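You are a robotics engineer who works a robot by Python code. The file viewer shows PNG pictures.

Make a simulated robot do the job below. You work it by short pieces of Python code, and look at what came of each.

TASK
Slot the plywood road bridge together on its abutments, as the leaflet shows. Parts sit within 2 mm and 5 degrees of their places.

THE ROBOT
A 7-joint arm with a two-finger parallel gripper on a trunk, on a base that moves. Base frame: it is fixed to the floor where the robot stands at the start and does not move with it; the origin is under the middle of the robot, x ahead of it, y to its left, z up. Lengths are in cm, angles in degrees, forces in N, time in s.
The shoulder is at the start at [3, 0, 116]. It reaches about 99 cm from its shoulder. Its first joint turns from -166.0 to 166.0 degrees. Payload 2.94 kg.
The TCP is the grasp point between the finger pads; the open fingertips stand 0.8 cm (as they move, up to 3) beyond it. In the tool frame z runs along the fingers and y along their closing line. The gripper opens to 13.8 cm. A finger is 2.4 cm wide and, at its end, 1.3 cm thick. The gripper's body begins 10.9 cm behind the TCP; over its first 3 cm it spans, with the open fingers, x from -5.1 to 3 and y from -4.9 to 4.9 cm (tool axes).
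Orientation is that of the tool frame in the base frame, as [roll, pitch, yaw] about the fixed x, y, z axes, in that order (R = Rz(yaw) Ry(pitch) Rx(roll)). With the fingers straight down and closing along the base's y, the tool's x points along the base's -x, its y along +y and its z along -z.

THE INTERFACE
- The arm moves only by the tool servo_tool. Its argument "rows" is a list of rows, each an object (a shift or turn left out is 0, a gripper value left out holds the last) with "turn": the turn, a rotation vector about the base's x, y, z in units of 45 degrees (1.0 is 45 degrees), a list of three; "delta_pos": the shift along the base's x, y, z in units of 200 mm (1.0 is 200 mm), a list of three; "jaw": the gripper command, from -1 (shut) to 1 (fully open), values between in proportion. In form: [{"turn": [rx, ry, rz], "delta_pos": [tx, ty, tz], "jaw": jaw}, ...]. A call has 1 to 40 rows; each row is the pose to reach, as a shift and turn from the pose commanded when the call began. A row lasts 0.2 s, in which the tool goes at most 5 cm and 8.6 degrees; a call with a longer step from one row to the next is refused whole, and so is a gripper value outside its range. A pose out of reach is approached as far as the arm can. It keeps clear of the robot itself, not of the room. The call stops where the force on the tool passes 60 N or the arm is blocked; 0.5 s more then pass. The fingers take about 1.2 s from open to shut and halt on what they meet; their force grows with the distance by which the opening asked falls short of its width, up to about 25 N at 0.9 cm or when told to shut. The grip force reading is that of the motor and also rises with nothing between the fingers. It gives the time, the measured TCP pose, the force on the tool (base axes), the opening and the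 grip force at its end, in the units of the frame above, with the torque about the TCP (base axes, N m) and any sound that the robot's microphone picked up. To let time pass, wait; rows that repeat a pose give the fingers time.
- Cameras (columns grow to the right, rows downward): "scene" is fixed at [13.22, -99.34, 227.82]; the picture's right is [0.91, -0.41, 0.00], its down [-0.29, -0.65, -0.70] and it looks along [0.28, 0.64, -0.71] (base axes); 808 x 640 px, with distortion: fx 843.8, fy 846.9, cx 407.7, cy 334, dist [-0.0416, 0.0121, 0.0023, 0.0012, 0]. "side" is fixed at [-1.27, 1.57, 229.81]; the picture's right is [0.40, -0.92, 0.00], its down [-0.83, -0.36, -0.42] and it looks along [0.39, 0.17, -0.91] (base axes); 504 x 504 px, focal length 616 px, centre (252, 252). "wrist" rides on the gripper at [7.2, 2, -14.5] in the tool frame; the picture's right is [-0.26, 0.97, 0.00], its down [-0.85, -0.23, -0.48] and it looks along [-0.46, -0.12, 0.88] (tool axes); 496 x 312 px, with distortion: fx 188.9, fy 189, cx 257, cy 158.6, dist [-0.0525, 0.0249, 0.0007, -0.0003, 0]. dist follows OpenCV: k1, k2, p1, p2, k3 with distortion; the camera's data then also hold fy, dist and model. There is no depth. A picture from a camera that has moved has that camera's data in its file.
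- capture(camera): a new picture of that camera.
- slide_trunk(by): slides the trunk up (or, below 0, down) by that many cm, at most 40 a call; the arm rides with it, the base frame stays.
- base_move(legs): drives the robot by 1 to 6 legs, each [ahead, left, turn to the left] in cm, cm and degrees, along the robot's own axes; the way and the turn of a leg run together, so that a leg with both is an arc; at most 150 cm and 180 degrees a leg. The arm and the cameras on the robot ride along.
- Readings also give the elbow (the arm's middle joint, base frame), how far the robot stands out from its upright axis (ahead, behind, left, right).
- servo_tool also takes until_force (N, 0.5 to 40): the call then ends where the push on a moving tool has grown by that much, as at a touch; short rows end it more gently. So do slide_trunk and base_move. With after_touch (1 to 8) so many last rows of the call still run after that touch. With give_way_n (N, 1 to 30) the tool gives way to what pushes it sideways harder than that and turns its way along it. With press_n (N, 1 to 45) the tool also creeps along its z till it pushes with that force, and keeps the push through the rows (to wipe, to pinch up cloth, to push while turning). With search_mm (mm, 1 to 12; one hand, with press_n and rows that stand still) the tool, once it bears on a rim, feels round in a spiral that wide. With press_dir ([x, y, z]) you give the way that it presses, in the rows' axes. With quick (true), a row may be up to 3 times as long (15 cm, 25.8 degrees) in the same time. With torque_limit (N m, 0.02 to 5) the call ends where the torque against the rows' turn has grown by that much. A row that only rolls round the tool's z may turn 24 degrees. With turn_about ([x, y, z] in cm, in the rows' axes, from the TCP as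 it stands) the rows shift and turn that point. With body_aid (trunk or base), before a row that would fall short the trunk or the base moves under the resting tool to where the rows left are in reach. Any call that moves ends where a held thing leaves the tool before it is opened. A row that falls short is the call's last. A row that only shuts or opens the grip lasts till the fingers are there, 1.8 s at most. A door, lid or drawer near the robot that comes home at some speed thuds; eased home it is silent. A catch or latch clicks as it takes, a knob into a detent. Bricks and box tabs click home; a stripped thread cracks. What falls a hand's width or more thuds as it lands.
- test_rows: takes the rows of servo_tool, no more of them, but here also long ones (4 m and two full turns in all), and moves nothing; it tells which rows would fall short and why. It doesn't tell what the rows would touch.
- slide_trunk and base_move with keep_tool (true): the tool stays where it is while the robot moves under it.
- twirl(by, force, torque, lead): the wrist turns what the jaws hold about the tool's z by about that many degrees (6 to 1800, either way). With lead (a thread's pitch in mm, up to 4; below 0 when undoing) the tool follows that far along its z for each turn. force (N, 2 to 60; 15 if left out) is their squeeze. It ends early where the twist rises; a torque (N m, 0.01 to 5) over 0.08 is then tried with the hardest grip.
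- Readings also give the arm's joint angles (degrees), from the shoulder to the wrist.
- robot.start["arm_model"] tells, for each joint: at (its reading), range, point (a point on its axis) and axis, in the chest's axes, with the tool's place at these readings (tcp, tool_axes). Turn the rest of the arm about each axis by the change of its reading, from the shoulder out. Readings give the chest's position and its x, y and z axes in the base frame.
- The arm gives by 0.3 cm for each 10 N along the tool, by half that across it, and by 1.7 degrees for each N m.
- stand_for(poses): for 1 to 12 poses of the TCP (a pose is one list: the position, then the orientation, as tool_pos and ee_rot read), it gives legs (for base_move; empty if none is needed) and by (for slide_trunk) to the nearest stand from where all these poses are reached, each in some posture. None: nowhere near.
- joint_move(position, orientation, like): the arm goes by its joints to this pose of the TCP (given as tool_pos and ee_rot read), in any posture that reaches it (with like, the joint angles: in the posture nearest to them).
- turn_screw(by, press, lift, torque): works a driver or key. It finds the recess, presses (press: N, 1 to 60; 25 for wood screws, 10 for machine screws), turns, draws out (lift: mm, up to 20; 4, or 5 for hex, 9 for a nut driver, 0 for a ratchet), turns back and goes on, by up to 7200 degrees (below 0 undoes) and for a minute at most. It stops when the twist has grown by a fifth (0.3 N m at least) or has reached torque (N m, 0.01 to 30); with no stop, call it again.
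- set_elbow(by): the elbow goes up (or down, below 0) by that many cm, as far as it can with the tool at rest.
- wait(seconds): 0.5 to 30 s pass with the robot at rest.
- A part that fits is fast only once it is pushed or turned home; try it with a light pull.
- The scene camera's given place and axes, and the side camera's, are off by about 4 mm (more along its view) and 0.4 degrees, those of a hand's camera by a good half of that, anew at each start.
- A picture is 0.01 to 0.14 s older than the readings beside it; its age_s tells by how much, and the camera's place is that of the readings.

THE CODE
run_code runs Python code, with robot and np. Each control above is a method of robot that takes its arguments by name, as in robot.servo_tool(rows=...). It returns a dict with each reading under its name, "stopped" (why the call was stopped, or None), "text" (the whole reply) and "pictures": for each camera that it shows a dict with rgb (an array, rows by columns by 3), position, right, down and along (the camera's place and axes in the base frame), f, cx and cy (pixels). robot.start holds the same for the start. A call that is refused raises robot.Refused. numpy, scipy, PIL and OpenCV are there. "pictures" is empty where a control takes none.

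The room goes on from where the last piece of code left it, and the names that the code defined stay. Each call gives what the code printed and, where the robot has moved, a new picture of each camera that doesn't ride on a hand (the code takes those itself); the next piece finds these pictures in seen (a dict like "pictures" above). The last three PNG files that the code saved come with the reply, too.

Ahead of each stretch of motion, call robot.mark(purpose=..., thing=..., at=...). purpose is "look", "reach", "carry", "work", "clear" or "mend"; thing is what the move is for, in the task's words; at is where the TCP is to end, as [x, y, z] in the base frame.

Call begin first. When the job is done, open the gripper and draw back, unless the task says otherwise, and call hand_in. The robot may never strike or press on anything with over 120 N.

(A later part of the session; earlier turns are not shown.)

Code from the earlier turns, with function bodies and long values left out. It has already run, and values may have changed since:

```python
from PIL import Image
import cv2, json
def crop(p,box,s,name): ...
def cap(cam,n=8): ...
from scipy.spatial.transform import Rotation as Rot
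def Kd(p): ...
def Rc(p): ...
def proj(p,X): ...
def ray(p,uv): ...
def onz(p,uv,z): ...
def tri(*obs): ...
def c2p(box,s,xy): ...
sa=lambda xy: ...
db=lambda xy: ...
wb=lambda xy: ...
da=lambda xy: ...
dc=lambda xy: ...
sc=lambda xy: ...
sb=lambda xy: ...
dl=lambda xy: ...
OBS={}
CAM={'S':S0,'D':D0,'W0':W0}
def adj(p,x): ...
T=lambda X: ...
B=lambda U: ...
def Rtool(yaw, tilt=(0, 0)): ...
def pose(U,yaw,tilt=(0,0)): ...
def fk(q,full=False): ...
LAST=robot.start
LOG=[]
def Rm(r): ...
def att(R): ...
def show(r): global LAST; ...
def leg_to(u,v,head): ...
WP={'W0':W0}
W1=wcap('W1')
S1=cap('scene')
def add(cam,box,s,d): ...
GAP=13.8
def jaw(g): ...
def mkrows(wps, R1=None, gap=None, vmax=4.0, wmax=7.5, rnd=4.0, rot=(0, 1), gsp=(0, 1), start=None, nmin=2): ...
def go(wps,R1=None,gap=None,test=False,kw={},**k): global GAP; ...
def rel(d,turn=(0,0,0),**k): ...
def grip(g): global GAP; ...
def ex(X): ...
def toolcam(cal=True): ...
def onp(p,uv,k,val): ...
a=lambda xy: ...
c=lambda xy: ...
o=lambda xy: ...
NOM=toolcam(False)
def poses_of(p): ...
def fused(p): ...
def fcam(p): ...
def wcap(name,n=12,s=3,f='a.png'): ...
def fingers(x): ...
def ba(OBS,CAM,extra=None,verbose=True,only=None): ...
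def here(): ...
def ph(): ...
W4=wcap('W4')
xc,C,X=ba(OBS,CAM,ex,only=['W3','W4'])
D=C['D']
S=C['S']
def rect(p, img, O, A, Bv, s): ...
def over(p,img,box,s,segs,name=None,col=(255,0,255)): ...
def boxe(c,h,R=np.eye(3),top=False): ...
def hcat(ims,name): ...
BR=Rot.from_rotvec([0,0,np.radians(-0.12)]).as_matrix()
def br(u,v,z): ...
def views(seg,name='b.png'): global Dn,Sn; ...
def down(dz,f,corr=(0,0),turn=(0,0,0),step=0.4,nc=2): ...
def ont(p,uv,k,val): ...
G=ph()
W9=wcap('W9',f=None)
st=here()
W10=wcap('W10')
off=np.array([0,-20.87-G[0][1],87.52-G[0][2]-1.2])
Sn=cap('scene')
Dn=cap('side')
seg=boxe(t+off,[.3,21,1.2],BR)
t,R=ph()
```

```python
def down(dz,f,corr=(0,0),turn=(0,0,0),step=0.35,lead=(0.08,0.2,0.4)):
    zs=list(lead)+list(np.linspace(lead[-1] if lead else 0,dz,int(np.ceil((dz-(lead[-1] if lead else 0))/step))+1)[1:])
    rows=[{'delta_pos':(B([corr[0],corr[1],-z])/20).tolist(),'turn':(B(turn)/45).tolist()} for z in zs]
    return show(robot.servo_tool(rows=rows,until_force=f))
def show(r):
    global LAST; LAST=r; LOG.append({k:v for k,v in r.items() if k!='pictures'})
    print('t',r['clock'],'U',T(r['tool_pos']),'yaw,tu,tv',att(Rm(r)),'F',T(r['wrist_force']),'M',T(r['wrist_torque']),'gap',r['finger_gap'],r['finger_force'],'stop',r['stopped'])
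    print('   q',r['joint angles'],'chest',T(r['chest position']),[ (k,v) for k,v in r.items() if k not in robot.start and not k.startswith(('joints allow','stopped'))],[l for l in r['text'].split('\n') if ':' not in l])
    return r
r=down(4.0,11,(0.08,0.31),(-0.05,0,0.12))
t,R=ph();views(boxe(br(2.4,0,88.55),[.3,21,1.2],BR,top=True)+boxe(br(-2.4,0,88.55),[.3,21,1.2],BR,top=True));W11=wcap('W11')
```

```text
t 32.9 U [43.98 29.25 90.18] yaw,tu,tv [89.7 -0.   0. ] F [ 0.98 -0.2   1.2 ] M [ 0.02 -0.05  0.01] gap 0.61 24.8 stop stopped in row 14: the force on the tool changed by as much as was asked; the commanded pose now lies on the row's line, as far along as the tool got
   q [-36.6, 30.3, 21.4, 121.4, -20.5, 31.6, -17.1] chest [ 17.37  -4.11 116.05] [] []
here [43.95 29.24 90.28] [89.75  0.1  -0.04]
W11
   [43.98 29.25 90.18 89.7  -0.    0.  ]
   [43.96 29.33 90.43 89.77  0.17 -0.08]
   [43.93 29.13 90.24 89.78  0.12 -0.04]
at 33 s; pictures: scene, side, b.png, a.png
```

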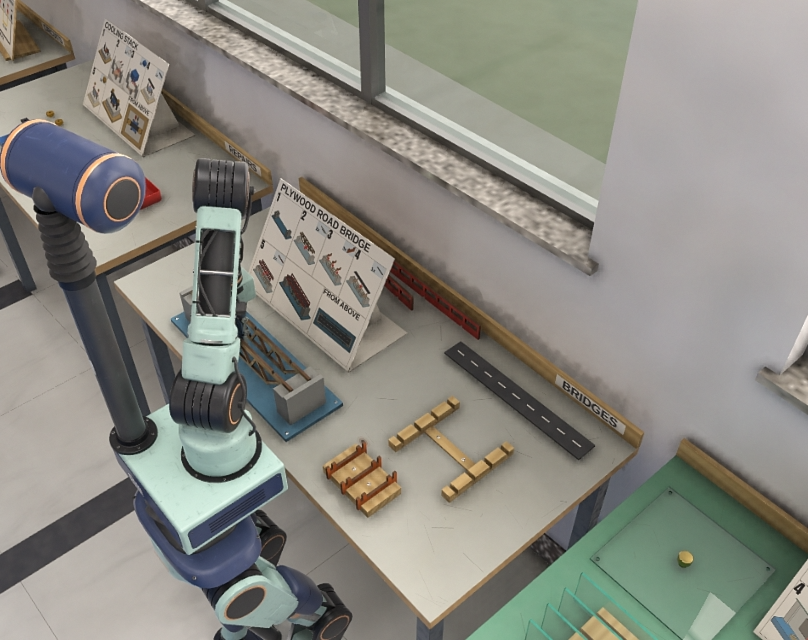

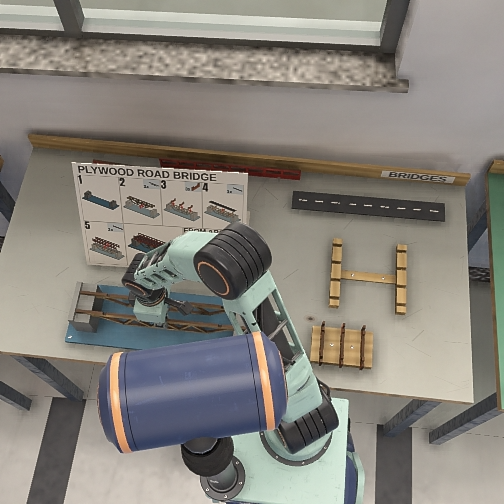

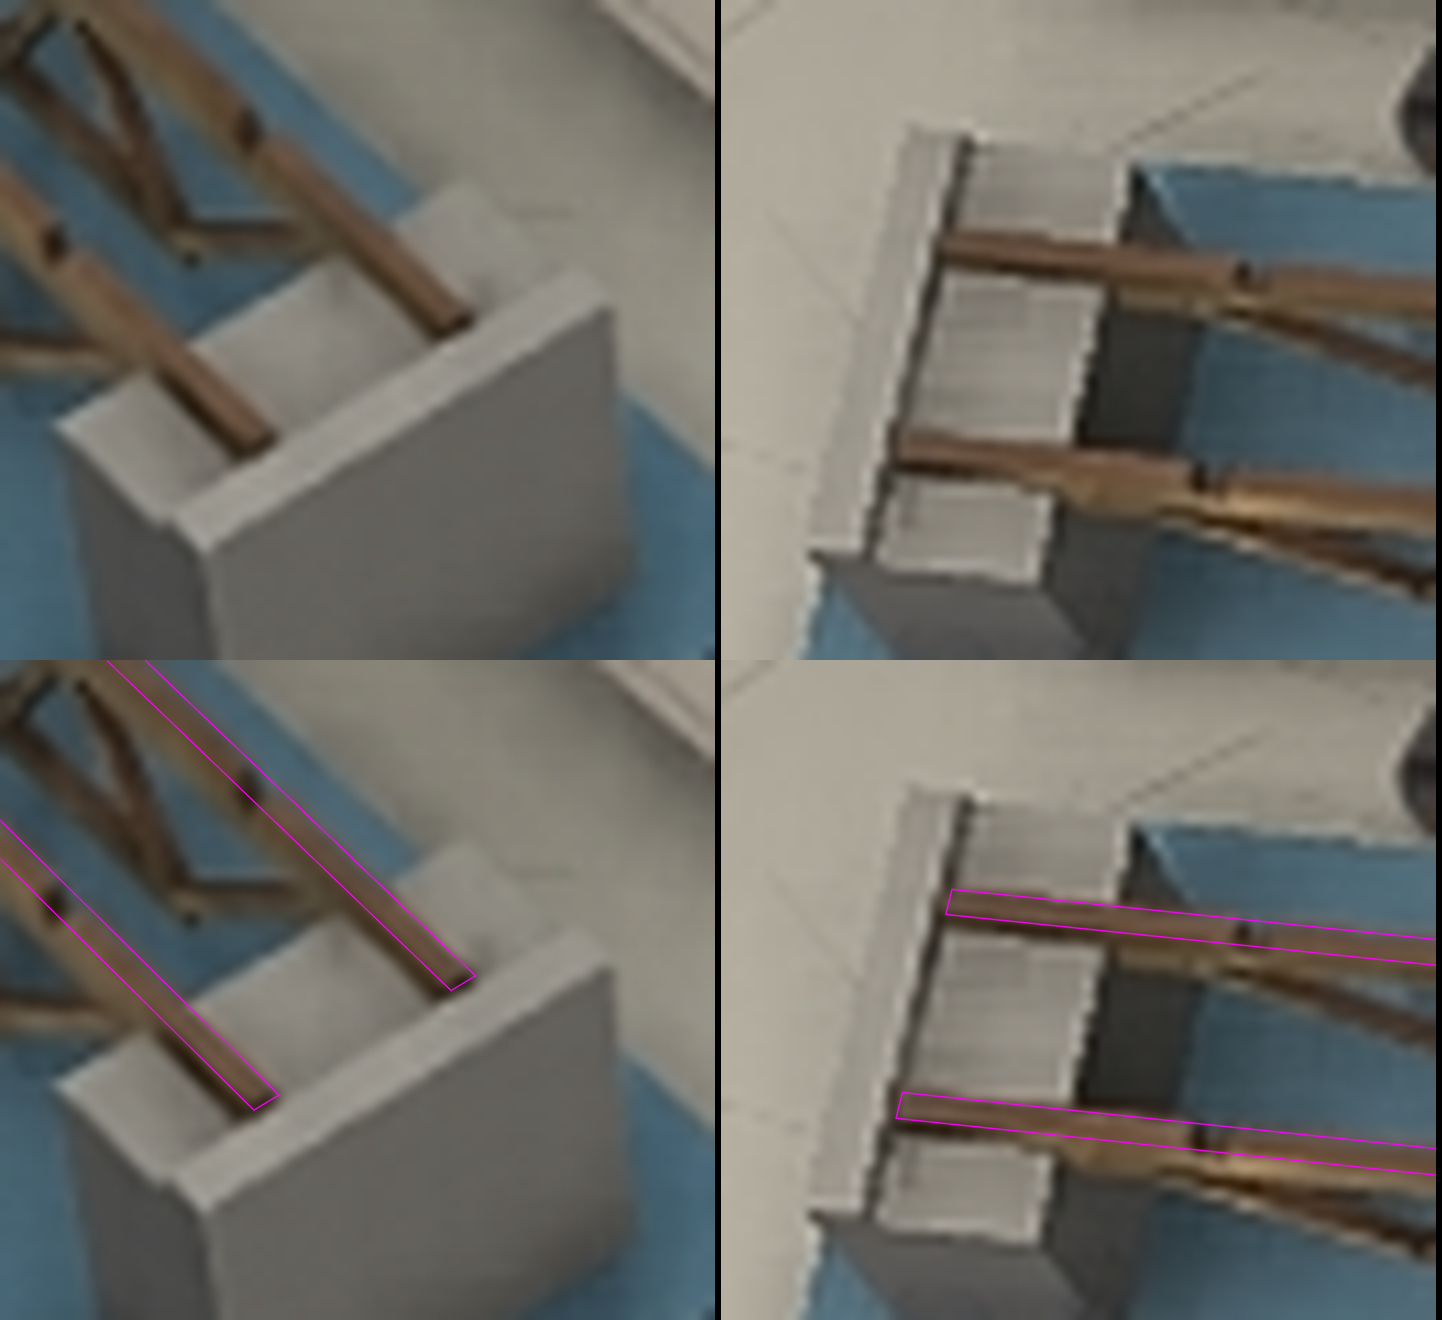

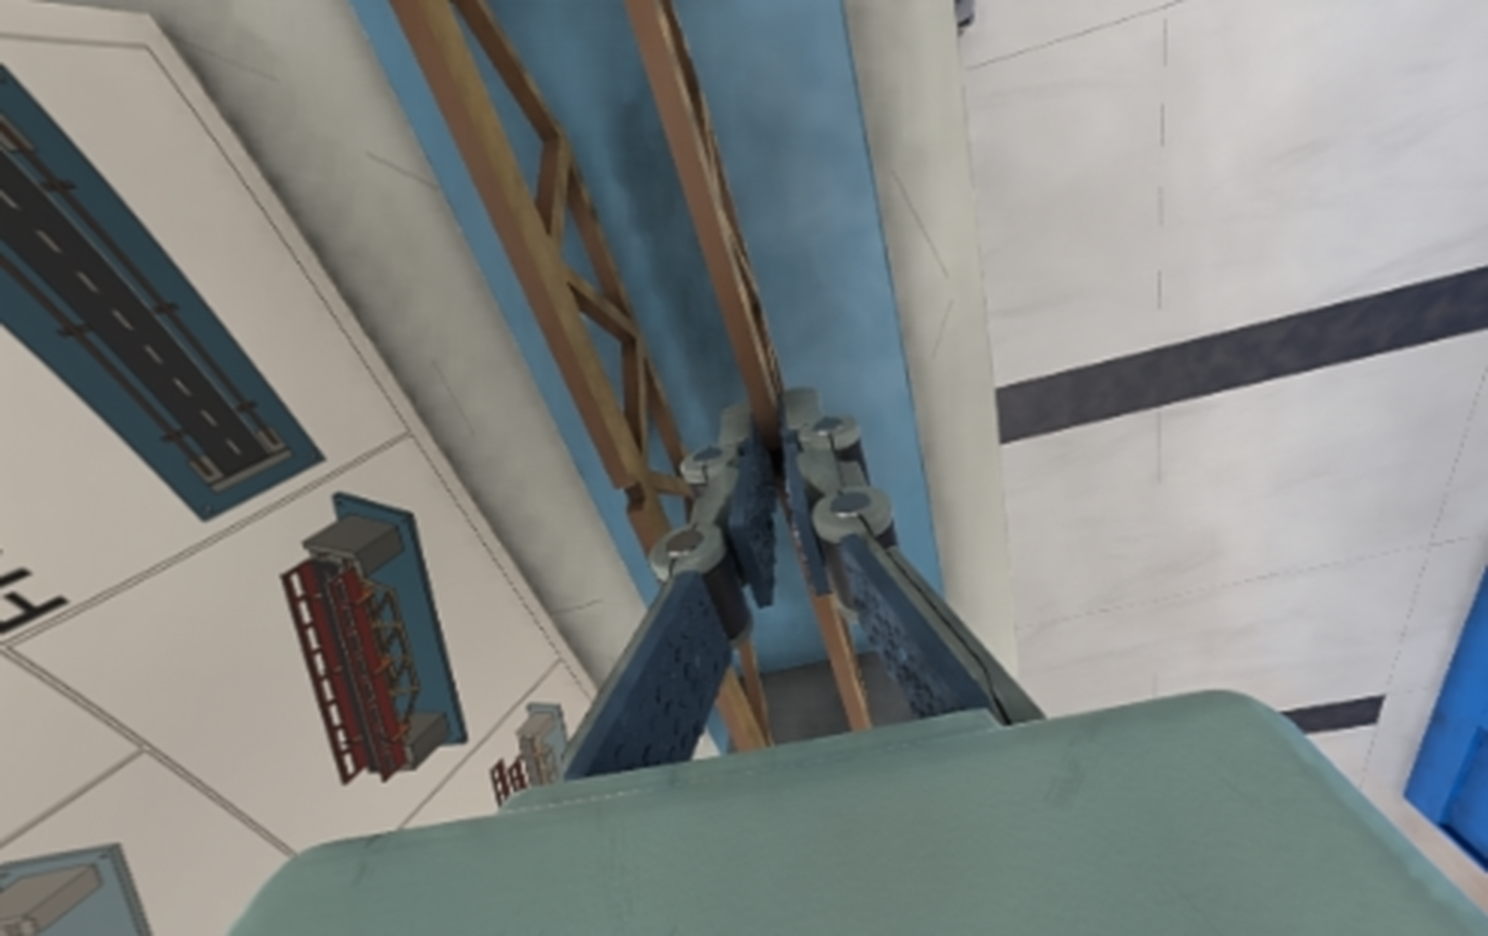

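```python
def top(c,img,u0,u1,v0,v1,z,s,grid=1.0,gain=1.0):
    # picture: right = -v, down = -u
    im=np.clip(rect(c,img,[u1,v1,z],[0,v0-v1,0],[u0-u1,0,0],s)*gain,0,255).astype(np.uint8).copy()
    for u in np.arange(np.ceil(u0/grid)*grid,u1,grid):
        y=int(round((u1-u)*s-.5));cv2.putText(im,'%g'%u,(2,y-2),0,.4,(255,0,255),1)
        for v in np.arange(np.ceil(v0/grid)*grid,v1,grid):
            x=int(round((v1-v)*s-.5));cv2.drawMarker(im,(x,y),(255,0,255),0,5)
    for v in np.arange(np.ceil(v0/grid)*grid,v1,grid): cv2.putText(im,'%g'%v,(int((v1-v)*s)-8,12),0,.4,(255,0,255),1)
    return im
hcat([top(C[n],WP[n]['rgb'],42.5,50.5,27,31.5,89.75,100,gain=1.5) for n in ['W7','W10','W11']],'a.png')
hcat([top(S,Sn['rgb'],42.5,50.5,6,18,89.75,60,gain=1.3),top(D,Dn['rgb'],42.5,50.5,40,52,89.75,60,gain=1.3)],'b.png')
```

```text
at 33 s; pictures: a.png, b.png
```

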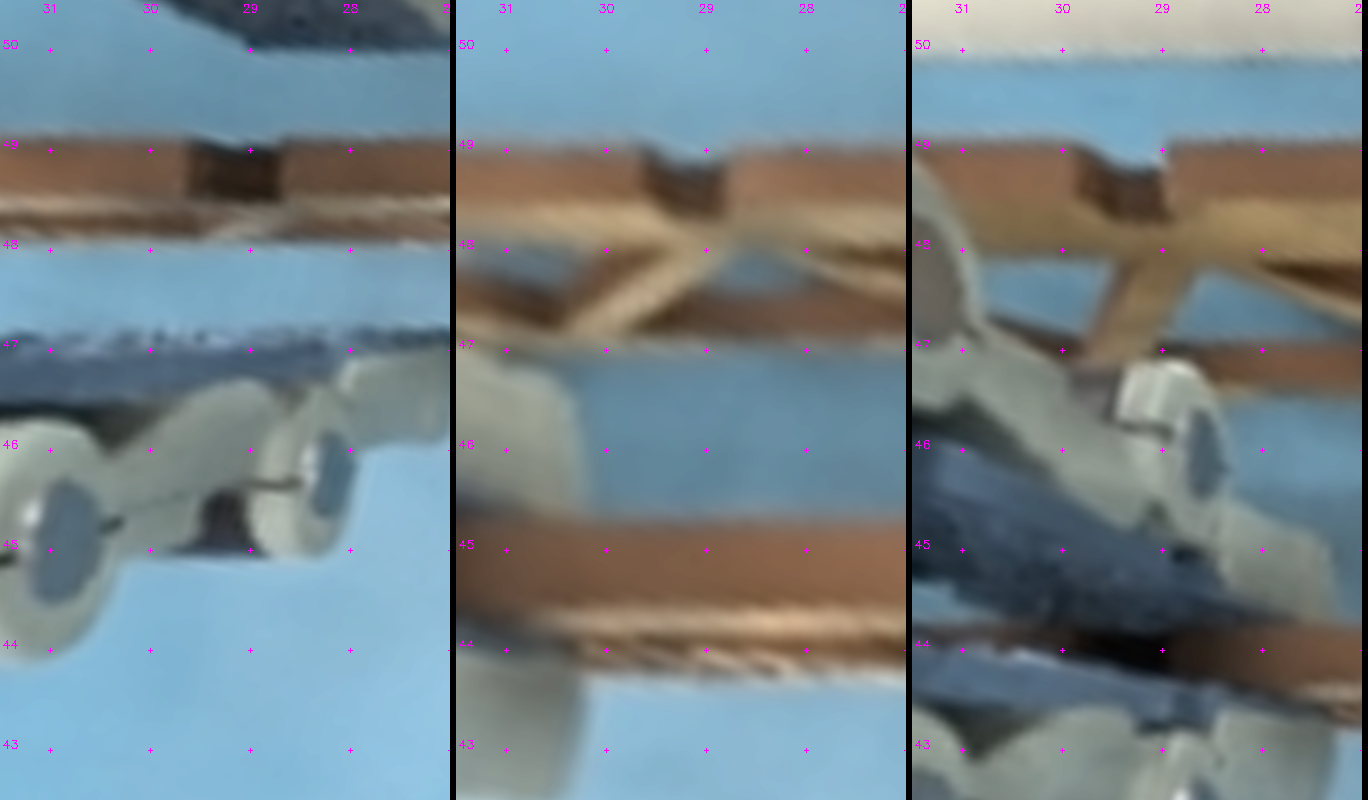

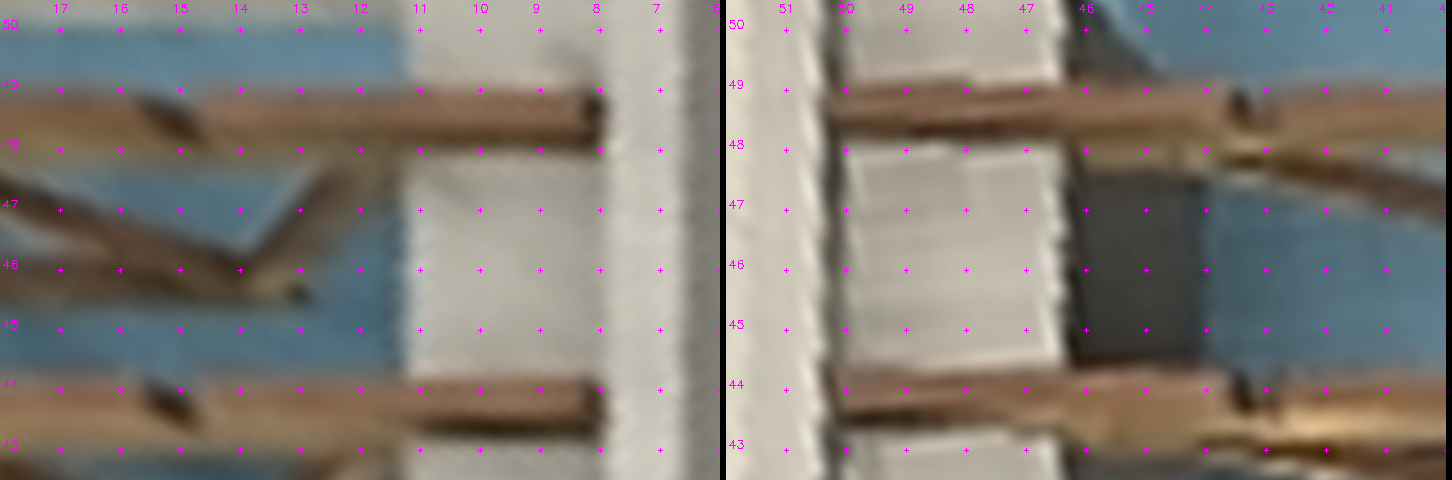

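```python
def sidev(c,img,u0,u1,z0,z1,v,s,gain=1.0):
    im=np.clip(rect(c,img,[u0,v,z1],[u1-u0,0,0],[0,0,z0-z1],s)*gain,0,255).astype(np.uint8).copy()
    for z in np.arange(np.ceil(z0),z1):
        y=int(round((z1-z)*s-.5));cv2.putText(im,'%g'%z,(2,y-2),0,.4,(0,255,255),1)
        for u in np.arange(np.ceil(u0),u1): cv2.drawMarker(im,(int(round((u-u0)*s-.5)),y),(0,255,255),0,5)
    for u in np.arange(np.ceil(u0),u1): cv2.putText(im,'%g'%u,(int((u-u0)*s)-8,12),0,.4,(0,255,255),1)
    return im
hcat([np.vstack([sidev(S,S1['rgb'],38,51,79.5,85.5,v-.3,55,1.3) for v in (-9.82,-14.82,-19.82)]),np.vstack([sidev(C[n],WP[n]['rgb'],38,51,79.5,85.5,v-.3,55,1.3) for n,v in (('W2',-9.82),('W2',-14.82),('W8',-9.82))])],'a.png')
hcat([top(C['W1'],W1['rgb'],38,51,-23,-6,82.7,60)],'b.png')
```

```text
at 33 s; pictures: a.png, b.png
```

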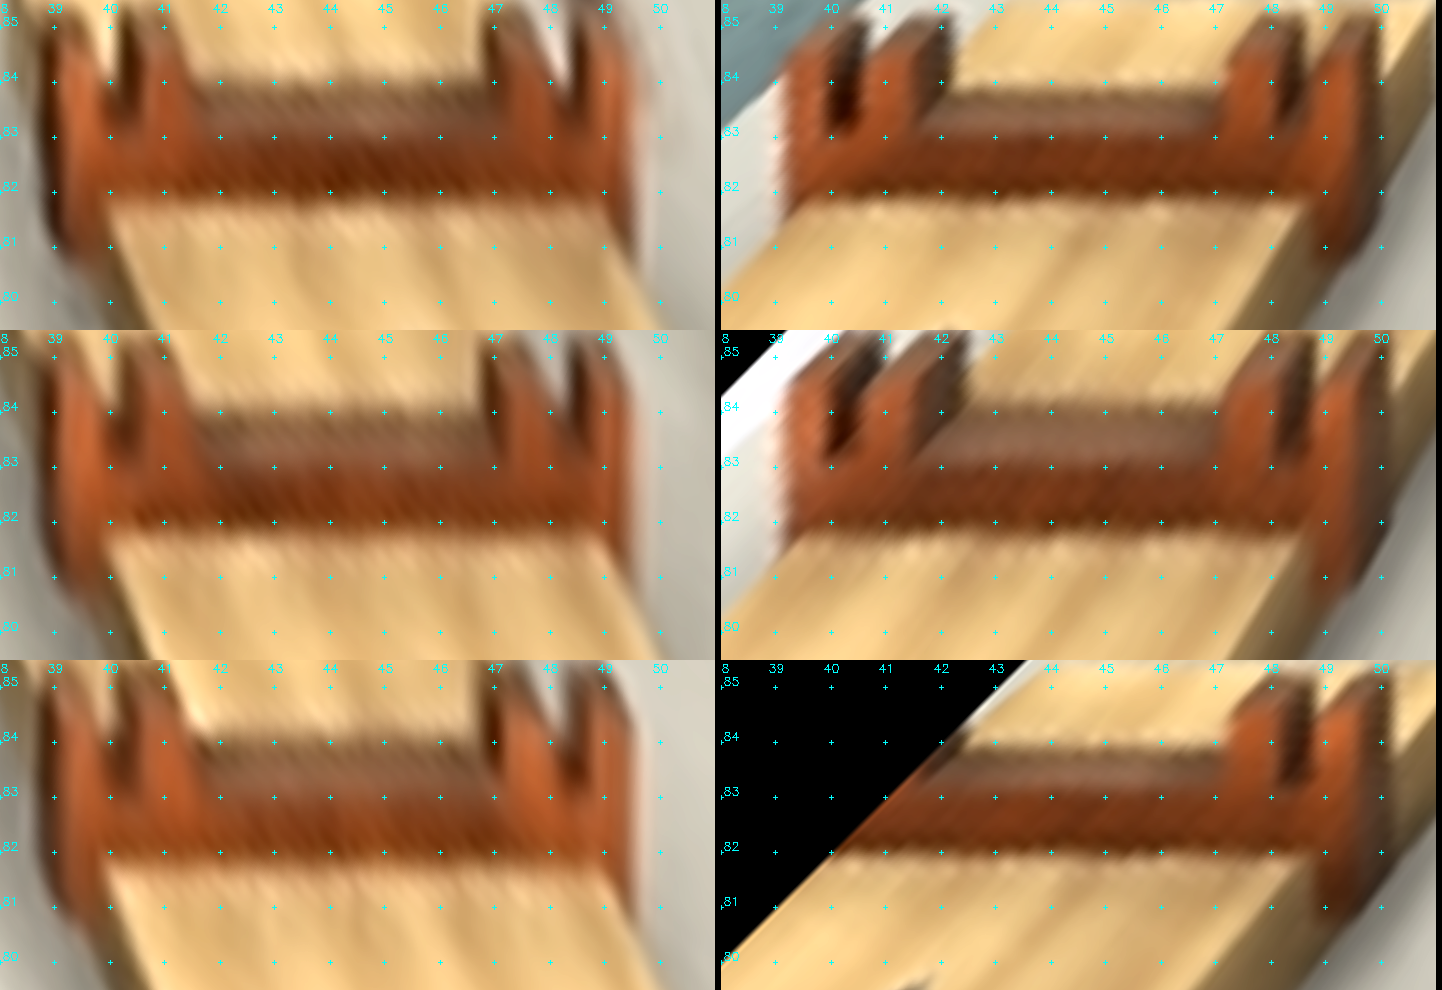

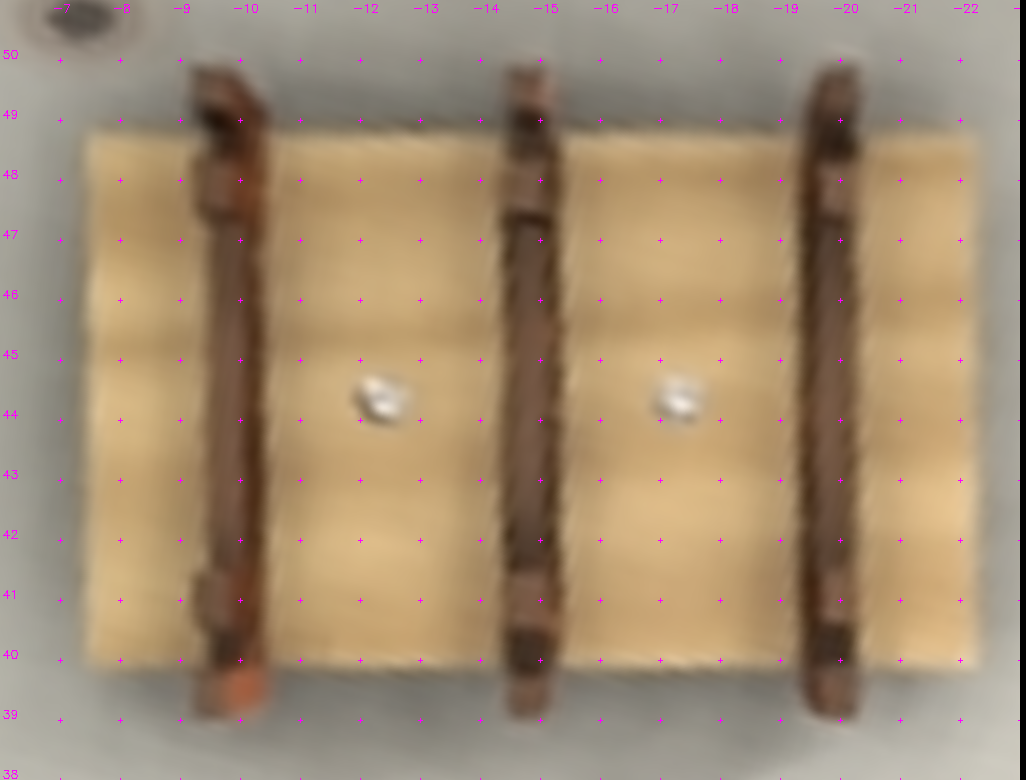

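```python
def mkrows(wps,R1=None,gap=None,vmax=4.0,wmax=7.5,rnd=4.0,rot=(0,1),gsp=(0,1),start=None,nmin=2,ein=2.6,eout=4.0):
    p0=T(LAST['tool_pos']) if start is None else np.array(start[0]); R0=Rm(LAST) if start is None else start[1]
    P=[p0]+[np.array(w,float) for w in wps]; pts=[P[0]]
    for i in range(1,len(P)-1):
        a,b,c=P[i-1],P[i],P[i+1];la=np.linalg.norm(a-b);lc=np.linalg.norm(c-b)
        s=b+(a-b)/la*min(rnd,la*.5);e=b+(c-b)/lc*min(rnd,lc*.5)
        for t in np.linspace(0,1,12): pts.append((1-t)**2*s+2*t*(1-t)*b+t*t*e)
    pts.append(P[-1]);pts=np.array(pts)
    d=np.r_[0,np.cumsum(np.linalg.norm(np.diff(pts,axis=0),axis=1)+1e-9)];L=d[-1]
    rv=np.zeros(3) if R1 is None else np.degrees(Rot.from_matrix(R1@R0.T).as_rotvec())
    m=max(L/vmax,np.linalg.norm(rv)/wmax/(rot[1]-rot[0]))
    n=nmin
    while True:
        w=np.minimum(1,np.minimum(np.arange(1,n+1)/ein,(np.arange(n,0,-1)-.5)/eout))
        if w.sum()>=m: break
        n+=1
    s=np.cumsum(w)/w.sum();rows=[]
    for t in s:
        p=np.array([np.interp(t*L,d,pts[:,k]) for k in range(3)])
        row={'delta_pos':(B(p-p0)/20).tolist(),'turn':(rv*np.clip((t-rot[0])/(rot[1]-rot[0]),0,1)/45).tolist()}
        if gap is not None: row['jaw']=jaw(GAP+(gap-GAP)*np.clip((t-gsp[0])/(gsp[1]-gsp[0]),0,1))
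        rows.append(row)
    return rows
robot.mark(purpose='clear',thing='second truss',at=B([43.95,29.1,97]).tolist())
grip(1.9)
W12=wcap('W12',f=None)
robot.mark(purpose='reach',thing='first cross beam',at=B([44.35,-9.82,85.2]).tolist())
st=here();wp=[st[0]+[0,0,7],[44.35,2,97],[44.35,-9.82,95],[44.35,-9.82,89.5]]
go(wp,Rtool(0),start=st,rnd=5,rot=(.1,.95),test=True)
go(wp,Rtool(0),start=st,rnd=5,rot=(.1,.95))
W13=wcap('W13')
hcat([top(C['W13'],W13['rgb'],38,51,-18,-6,83.0,60),top(C['W12'],W12['rgb'],42.5,50.5,27,31.5,89.75,100,gain=1.5)],'b.png')
```

```text
t 33.5 U [43.95 29.23 90.17] yaw,tu,tv [89.7 -0.1  0. ] F [ 0.58 -0.49  0.1 ] M [ 0.03 -0.01 -0.03] gap 1.89 0.1 stop None
   q [-36.6, 30.3, 21.4, 121.4, -20.5, 31.6, -17.1] chest [ 17.37  -4.1  116.06] [('mean force', [0.14, -0.1, 0.34])] []
W12
   [43.95 29.23 90.17 89.7  -0.1   0.  ]
   [43.94 29.32 90.42 89.78  0.16 -0.06]
   [43.92 29.14 90.24 89.78  0.11 -0.04]
17 would fall short: row 10, 11, 12, 13, 14, 15, 16, 17 (row 10: joint 4 at its end (1 is at the shoulder); short by 1.3 cm and 3.0 degrees; the last pose is in reach with the trunk moved by -10.0 cm; with body_aid the robot looks for a place from which the rows are in reach)
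t 36.0 U [44.4   5.01 96.59] yaw,tu,tv [36.2   0.04  0.28] F [-0.2   0.38  0.  ] M [-0.03 -0.01 -0.03] gap 1.89 0.1 stop None
   q [-10.8, 2.0, 10.1, 146.8, -0.2, 31.4, -15.4] chest [ 17.37  -4.1  116.06] [('out of reach, approached as far as the arm can', 'row 10 (row 10: joint 4 at its end (1 is at the shoulder); short by 2.0 cm and 4.0 degrees)')] []
W13
   [44.4   5.01 96.59 36.2   0.04  0.28]
   [44.38  5.1  96.69 36.32  0.06  0.24]
   [44.35  4.99 96.57 36.21  0.17  0.22]
at 36 s; pictures: scene, side, a.png, b.png
```

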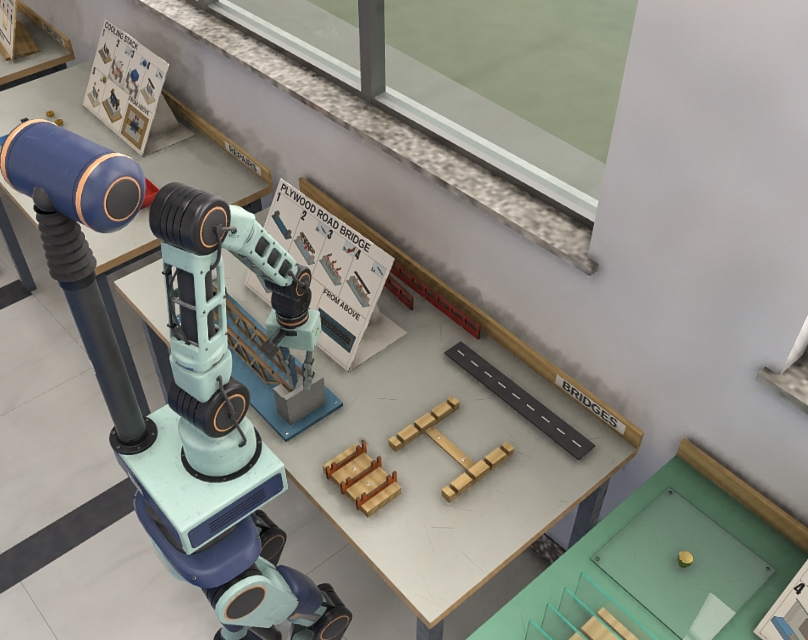

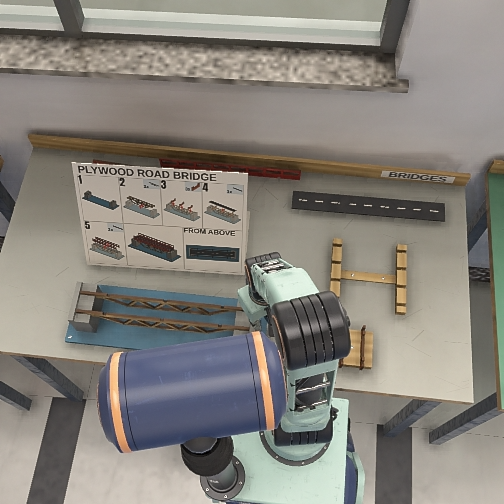

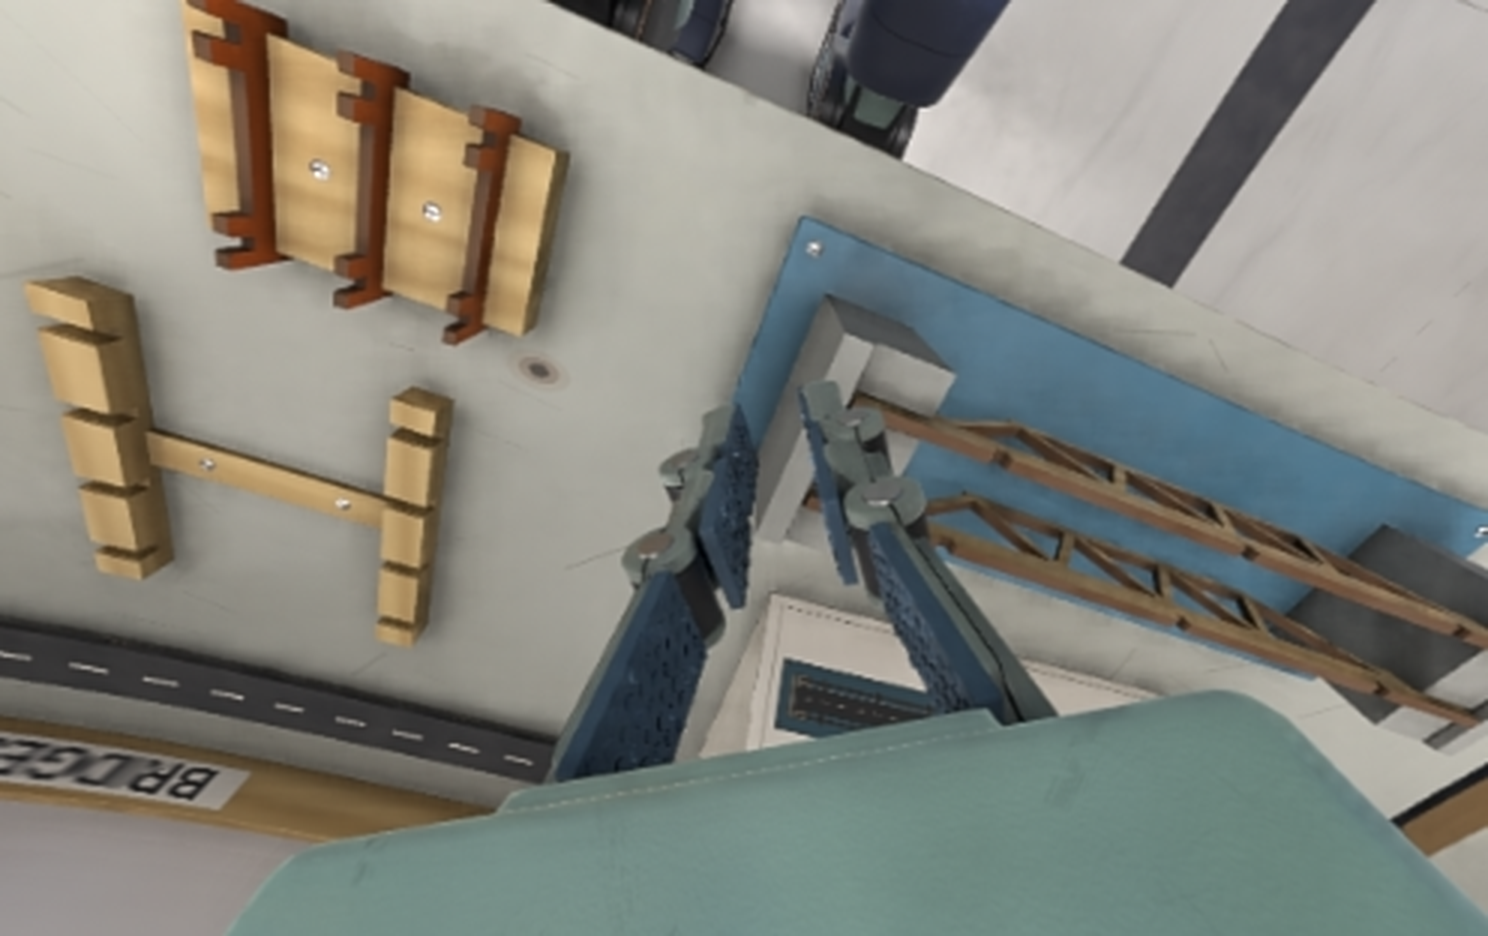

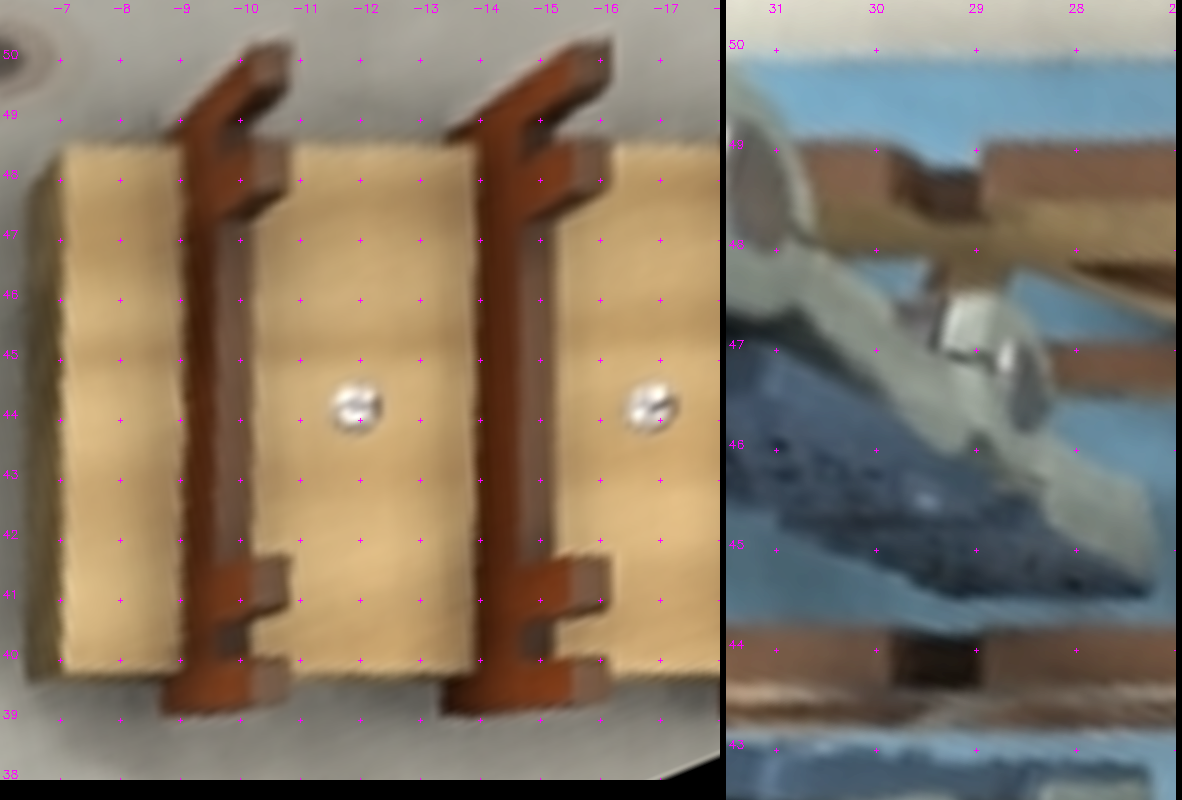

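```python
def go(wps,R1=None,gap=None,test=False,kw={},**k):
    global GAP,CMD
    rows=mkrows(wps,R1,gap,**k);tx=robot.test_rows(rows=rows)['text']
    if test: print(len(rows),tx);return
    assert tx.startswith('every row'),tx
    r=show(robot.servo_tool(rows=rows,**kw))
    if gap is not None: GAP=gap
    CMD=(np.array(wps[-1],float),R1)
    return r
add('W13',(0,0),3,{'scr4':(319,169),'scr3':(432,211.5),'spot':(538.5,371),'scr2':(207,464),'scr1':(342.5,503.5),'bsNR':(814,248.5),'bsNL':(1484,531),'brNL':(557,151),'brFL':(523,336),'aRiN':(957,374),'aRwN':(845,331)})
robot.mark(purpose='reach',thing='first cross beam',at=B([44.35,-9.85,85.2]).tolist())
show(robot.base_move(legs=[[-6,0,0]],keep_tool=True))
st=here()
go([[44.35,-9.85,96],[44.35,-9.85,89.5]],Rtool(0),start=st,rnd=5,rot=(0,.9))
W14=wcap('W14')
hcat([top(C['W14'],W14['rgb'],38,51,-22,-6,83.0,60)],'b.png')
```

```text
t 37.9 U [44.4   4.99 96.59] yaw,tu,tv [36.4   0.02  0.14] F [0.63 0.33 0.1 ] M [0.   0.01 0.04] gap 1.89 0.0 stop None
   q [-9.1, 9.4, 8.4, 137.1, -2.3, 33.8, -17.3] chest [ 11.35  -4.08 116.17] [] []
t 40.0 U [44.41 -9.74 89.24] yaw,tu,tv [-0.2 -0.1  0.2] F [ 0.51 -0.37  0.3 ] M [ 0.   -0.05  0.01] gap 1.89 0.0 stop None
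   q [6.4, 20.8, -4.4, 140.2, 4.4, 19.3, -14.7] chest [ 11.33  -4.08 116.17] [] []
W14
   [44.41 -9.74 89.24 -0.2  -0.1   0.2 ]
   [44.33 -9.76 89.35 -0.15 -0.1   0.23]
   [44.31 -9.84 89.46 -0.23 -0.07  0.2 ]
at 40 s; pictures: scene, side, a.png, b.png
```

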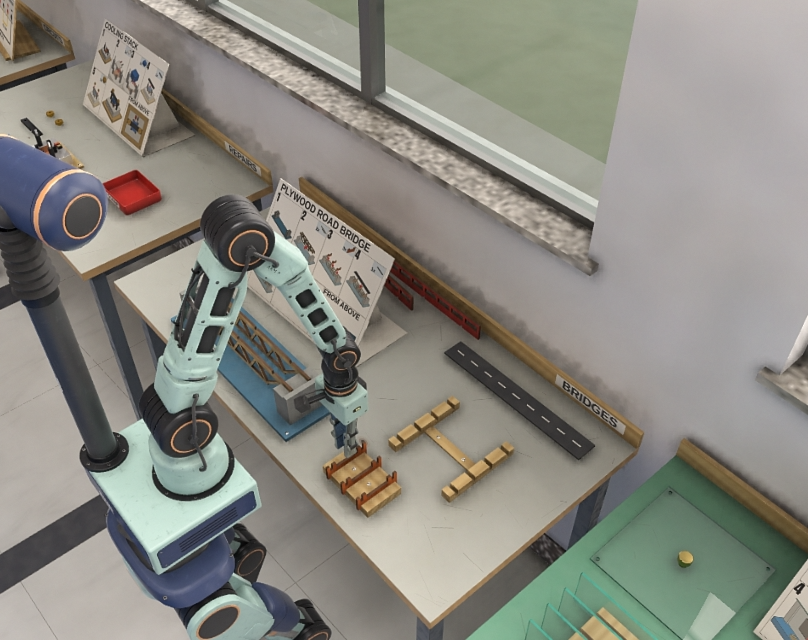

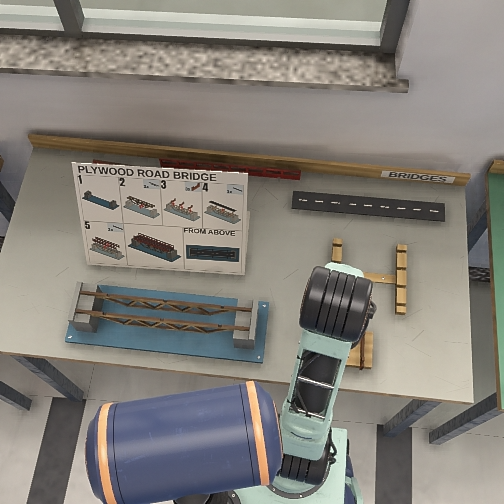

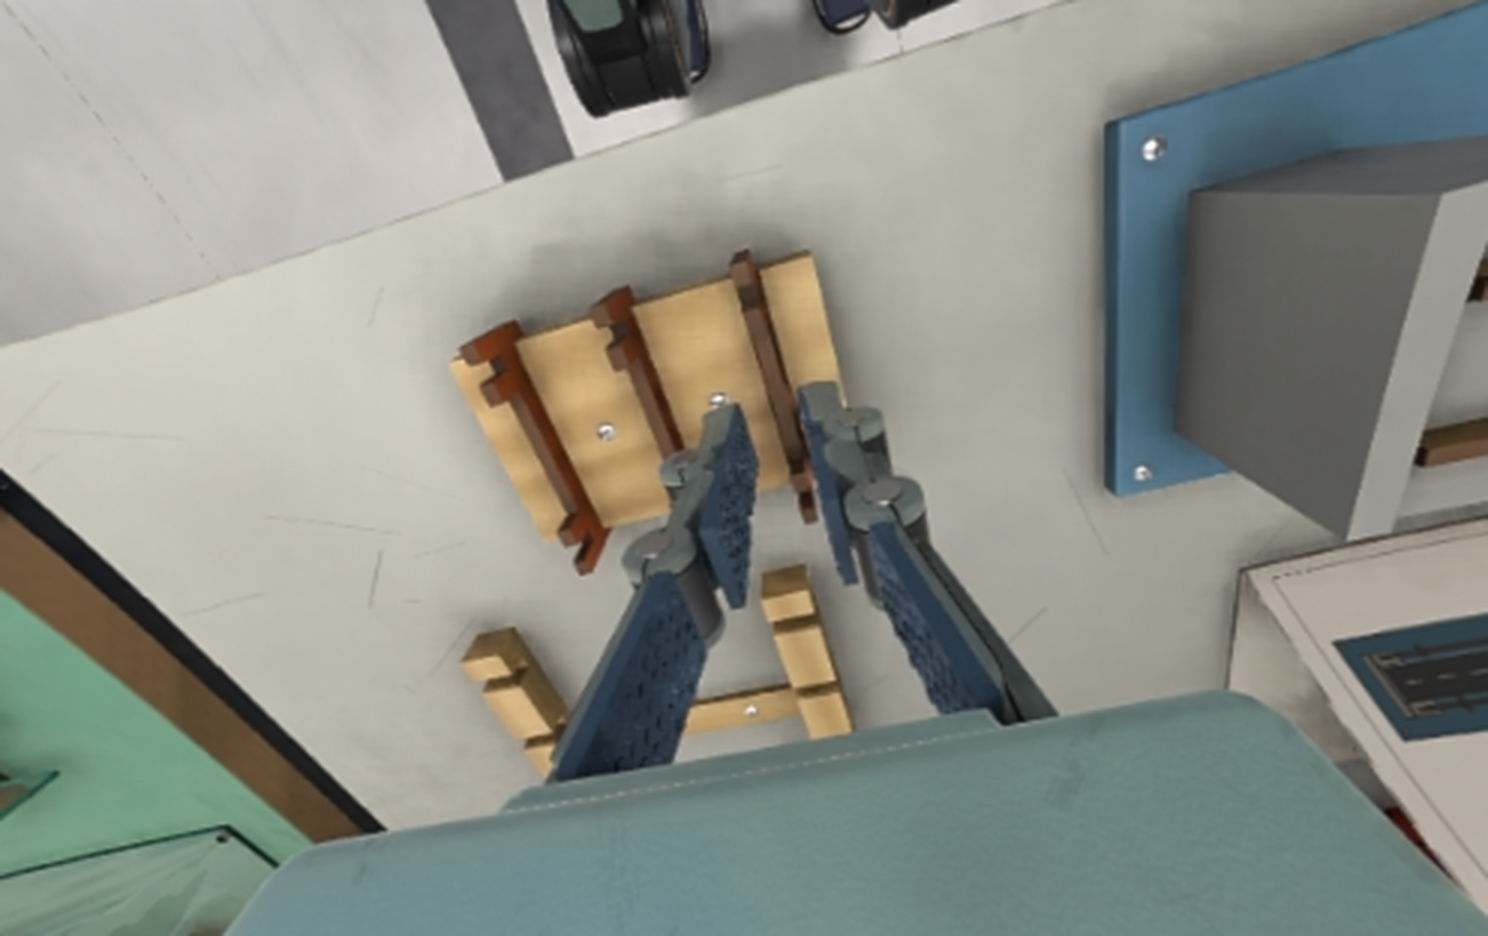

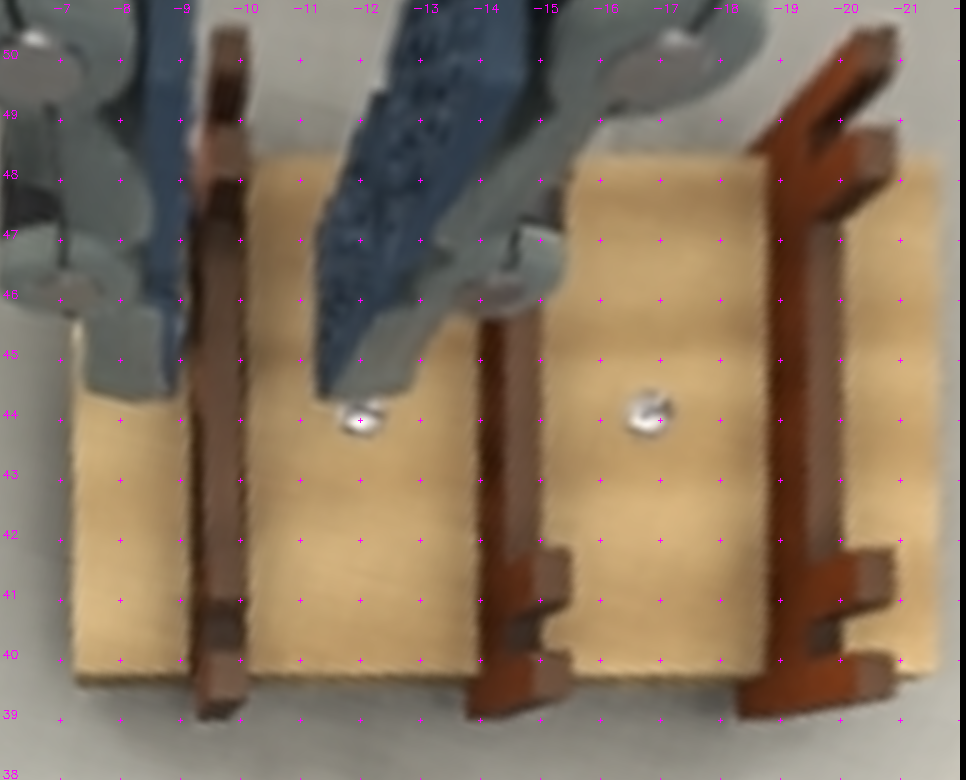

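```python
add('W14',(0,0),3,{'scr4':(605.5,431.5),'scr1':(752,710),'bsNR':(1154,149),'bsFR':(1143,472),'brNR':(449,363),'brNL':(810,257),'aRwN':(1442,195),'aRwF':(1347,542),'bNR':(1119,122),'bFR':(1117,497)})
xc,C,X=ba(OBS,CAM,ex,only=['W13','W14']);D=C['D'];S=C['S'];TC=adj(NOM,xc[12:18])
def toolfrom(c):
    R=Rc(c).T@Rc(TC);return T(c['position']-R@TC['position']),R
t,R=toolfrom(C['W14']);print(t,att(R))
def beam(c,R=np.eye(3)):
    o=[(-5.2,-2.45),(-5.2,1.55),(-4.5,1.55),(-4.43,.1),(-3.77,.1),(-3.7,1.55),(-2.9,1.55),(-2.8,0)];o=o+[(-a,b) for a,b in o[::-1]]+[o[0]]
    return [[np.array(c)+R@np.array([a,s,b]) for a,b in o] for s in (-.3,.3)]
over(C['W14'],W14['rgb'],(145,75,295,200),9,sum([beam([44.35,v,83.0]) for v in (-9.82,-14.82,-19.82)],[]),'a.png')
Dn=cap('side');Sn=cap('scene')
Image.fromarray(np.vstack([top(c_,i['rgb'],42.5,50.5,6,52,89.75,33,gain=1.3) for c_,i in [(D,Dn),(S,Sn),(C['W13'],W13)]])).save('b.png')
hcat([top(C['W14'],W14['rgb'],38,51,-22,-6,84.55,60)],'c.png')
```

```text
[[ 0.04 -0.23  0.28 -0.24 -0.08  0.34]
 [ 0.04 -0.16 -0.38  0.21  0.24 -0.11]
 [-0.19 -0.08 -0.17  0.07 -0.05 -0.03]
 [ 0.09  0.03  0.02 -0.03 -0.   -0.05]
 [ 0.02  0.   -0.13  0.06 -0.05  0.  ]
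 [-0.01 -0.01  0.08 -0.01 -0.04 -0.06]
 [-0.06 -0.01 -0.05  0.02  0.05  0.01]
 [ 0.02  0.    0.04  0.01  0.    0.02]
 [-0.02 -0.04  0.01 -0.03  0.03 -0.  ]
 [ 0.02  0.01 -0.   -0.01 -0.02  0.07]
 [ 0.01 -0.03 -0.01 -0.02 -0.01  0.01]]
sd [0.03 0.04 0.09 0.07 0.06 0.06] fing [ 0.75  0.49  0.62 -0.5  -0.21  0.42]
scr1 [ 64.32 -16.84  80.56] S[ 0.2 -0.3] D[0.2 0. ] W0[-0.1 -0.1] W1[0.2 0.1] W8[ 0.1 -0.1] W13[ 0.4 -0.1] W14[-0.2  0.1]
scr2 [ 64.33 -24.85  80.57] S[ 0.2 -0.3] D[-0.   0.2] W0[0.1 0.1] W1[-0.1  0. ] W2[0.2 0. ] W3[ 0.  -0.1] W8[-0.1 -0. ] W13[ 0.2 -0. ]
scr3 [ 44.4  -12.29  82.11] D[0.  0.1] W1[-0.1  0.1] S[0.1 0.1] W2[0.2 0.1] W3[-0.1  0. ] W13[ 0.1 -0. ]
scr4 [ 44.38 -17.31  82.14] D[0.2 0.1] W0[0.5 0.1] W1[ 0.  -0.2] S[0.4 0.2] W2[0.1 0. ] W3[ 0.1 -0.2] W13[ 0.3 -0. ] W14[0.1 0.2]
bsFR [53.23  5.46 81.03] D[0.  0.1] W0[ 0.1 -0.2] W1[ 0.2 -0.2] S[0.3 0.2] W2[ 0.1 -0. ] W14[-0.   0.3]
bsNR [39.61  5.38 81.11] D[-0.1  0.2] W0[0.3 0.3] W1[0.1 0.2] S[0.2 0.1] W2[ 0.2 -0. ] W3[-0.2  0.1] W13[ 0.2 -0.2] W14[-0.2 -0.1]
brNR [ 39.87 -22.29  82.09] W1[ 0.2 -0.5] S[-0.1  0. ] D[-0.1 -0. ] W0[0.3 0.2] W2[-0.2 -0.2] W14[-0.2  0.1]
brNL [39.87 -7.31 82.09] W1[-0.3 -0.2] S[-0.  -0.3] D[ 0.  -0.2] W2[-0.4  0. ] W13[-0.7 -0.1] W14[ 0.4 -0.4]
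brFL [48.85 -7.24 82.09] W1[ 0.3 -0.2] D[ 0.2 -0.1] W2[-0.1 -0.1] W13[-0.2 -0. ]
spot [51.39 -6.7  79.95] W1[-0.   0.3] D[0.1 0.2] W2[0.  0.1] W3[0.1 0. ] W13[ 0.1 -0. ]
aRwF [51.35  6.74 89.71] W1[ 0.  -0.2] S[-0.1 -0.3] D[ 0.1 -0.1] W0[ 0.  -0.1] W14[-0.1  0.1]
bFR [54.28  4.31 80.98] W1[-0.1  0.2] S[-0.1  0.3] D[-0.   0.1] W0[0.3 0.1] W14[ 0. -0.]
aRwN [41.35  6.69 89.7 ] S[-0.2  0. ] D[-0.1 -0.1] W0[-0.4  0.3] W13[-0.1  0.3] W14[ 0.1 -0.2]
aRiN [41.36 11.77 89.09] S[ 0.1 -0.3] D[-0.1 -0.1] W0[-0.  -0.2] W13[-0.1 -0.2]
bNR [38.48  4.29 80.87] S[0.  0.3] D[0.2 0. ] W0[ 0.8 -0.3] W14[-0.1  0.1]
bsNL [39.66 53.12 81.  ] W4[0.1 0.1] S[-0.1  0.1] D[0.1 0.2] W13[-0.1  0.3]
[44.33 -9.81 89.34] [-0.19 -0.14  0.21]
at 40 s; pictures: a.png, b.png, c.png
```

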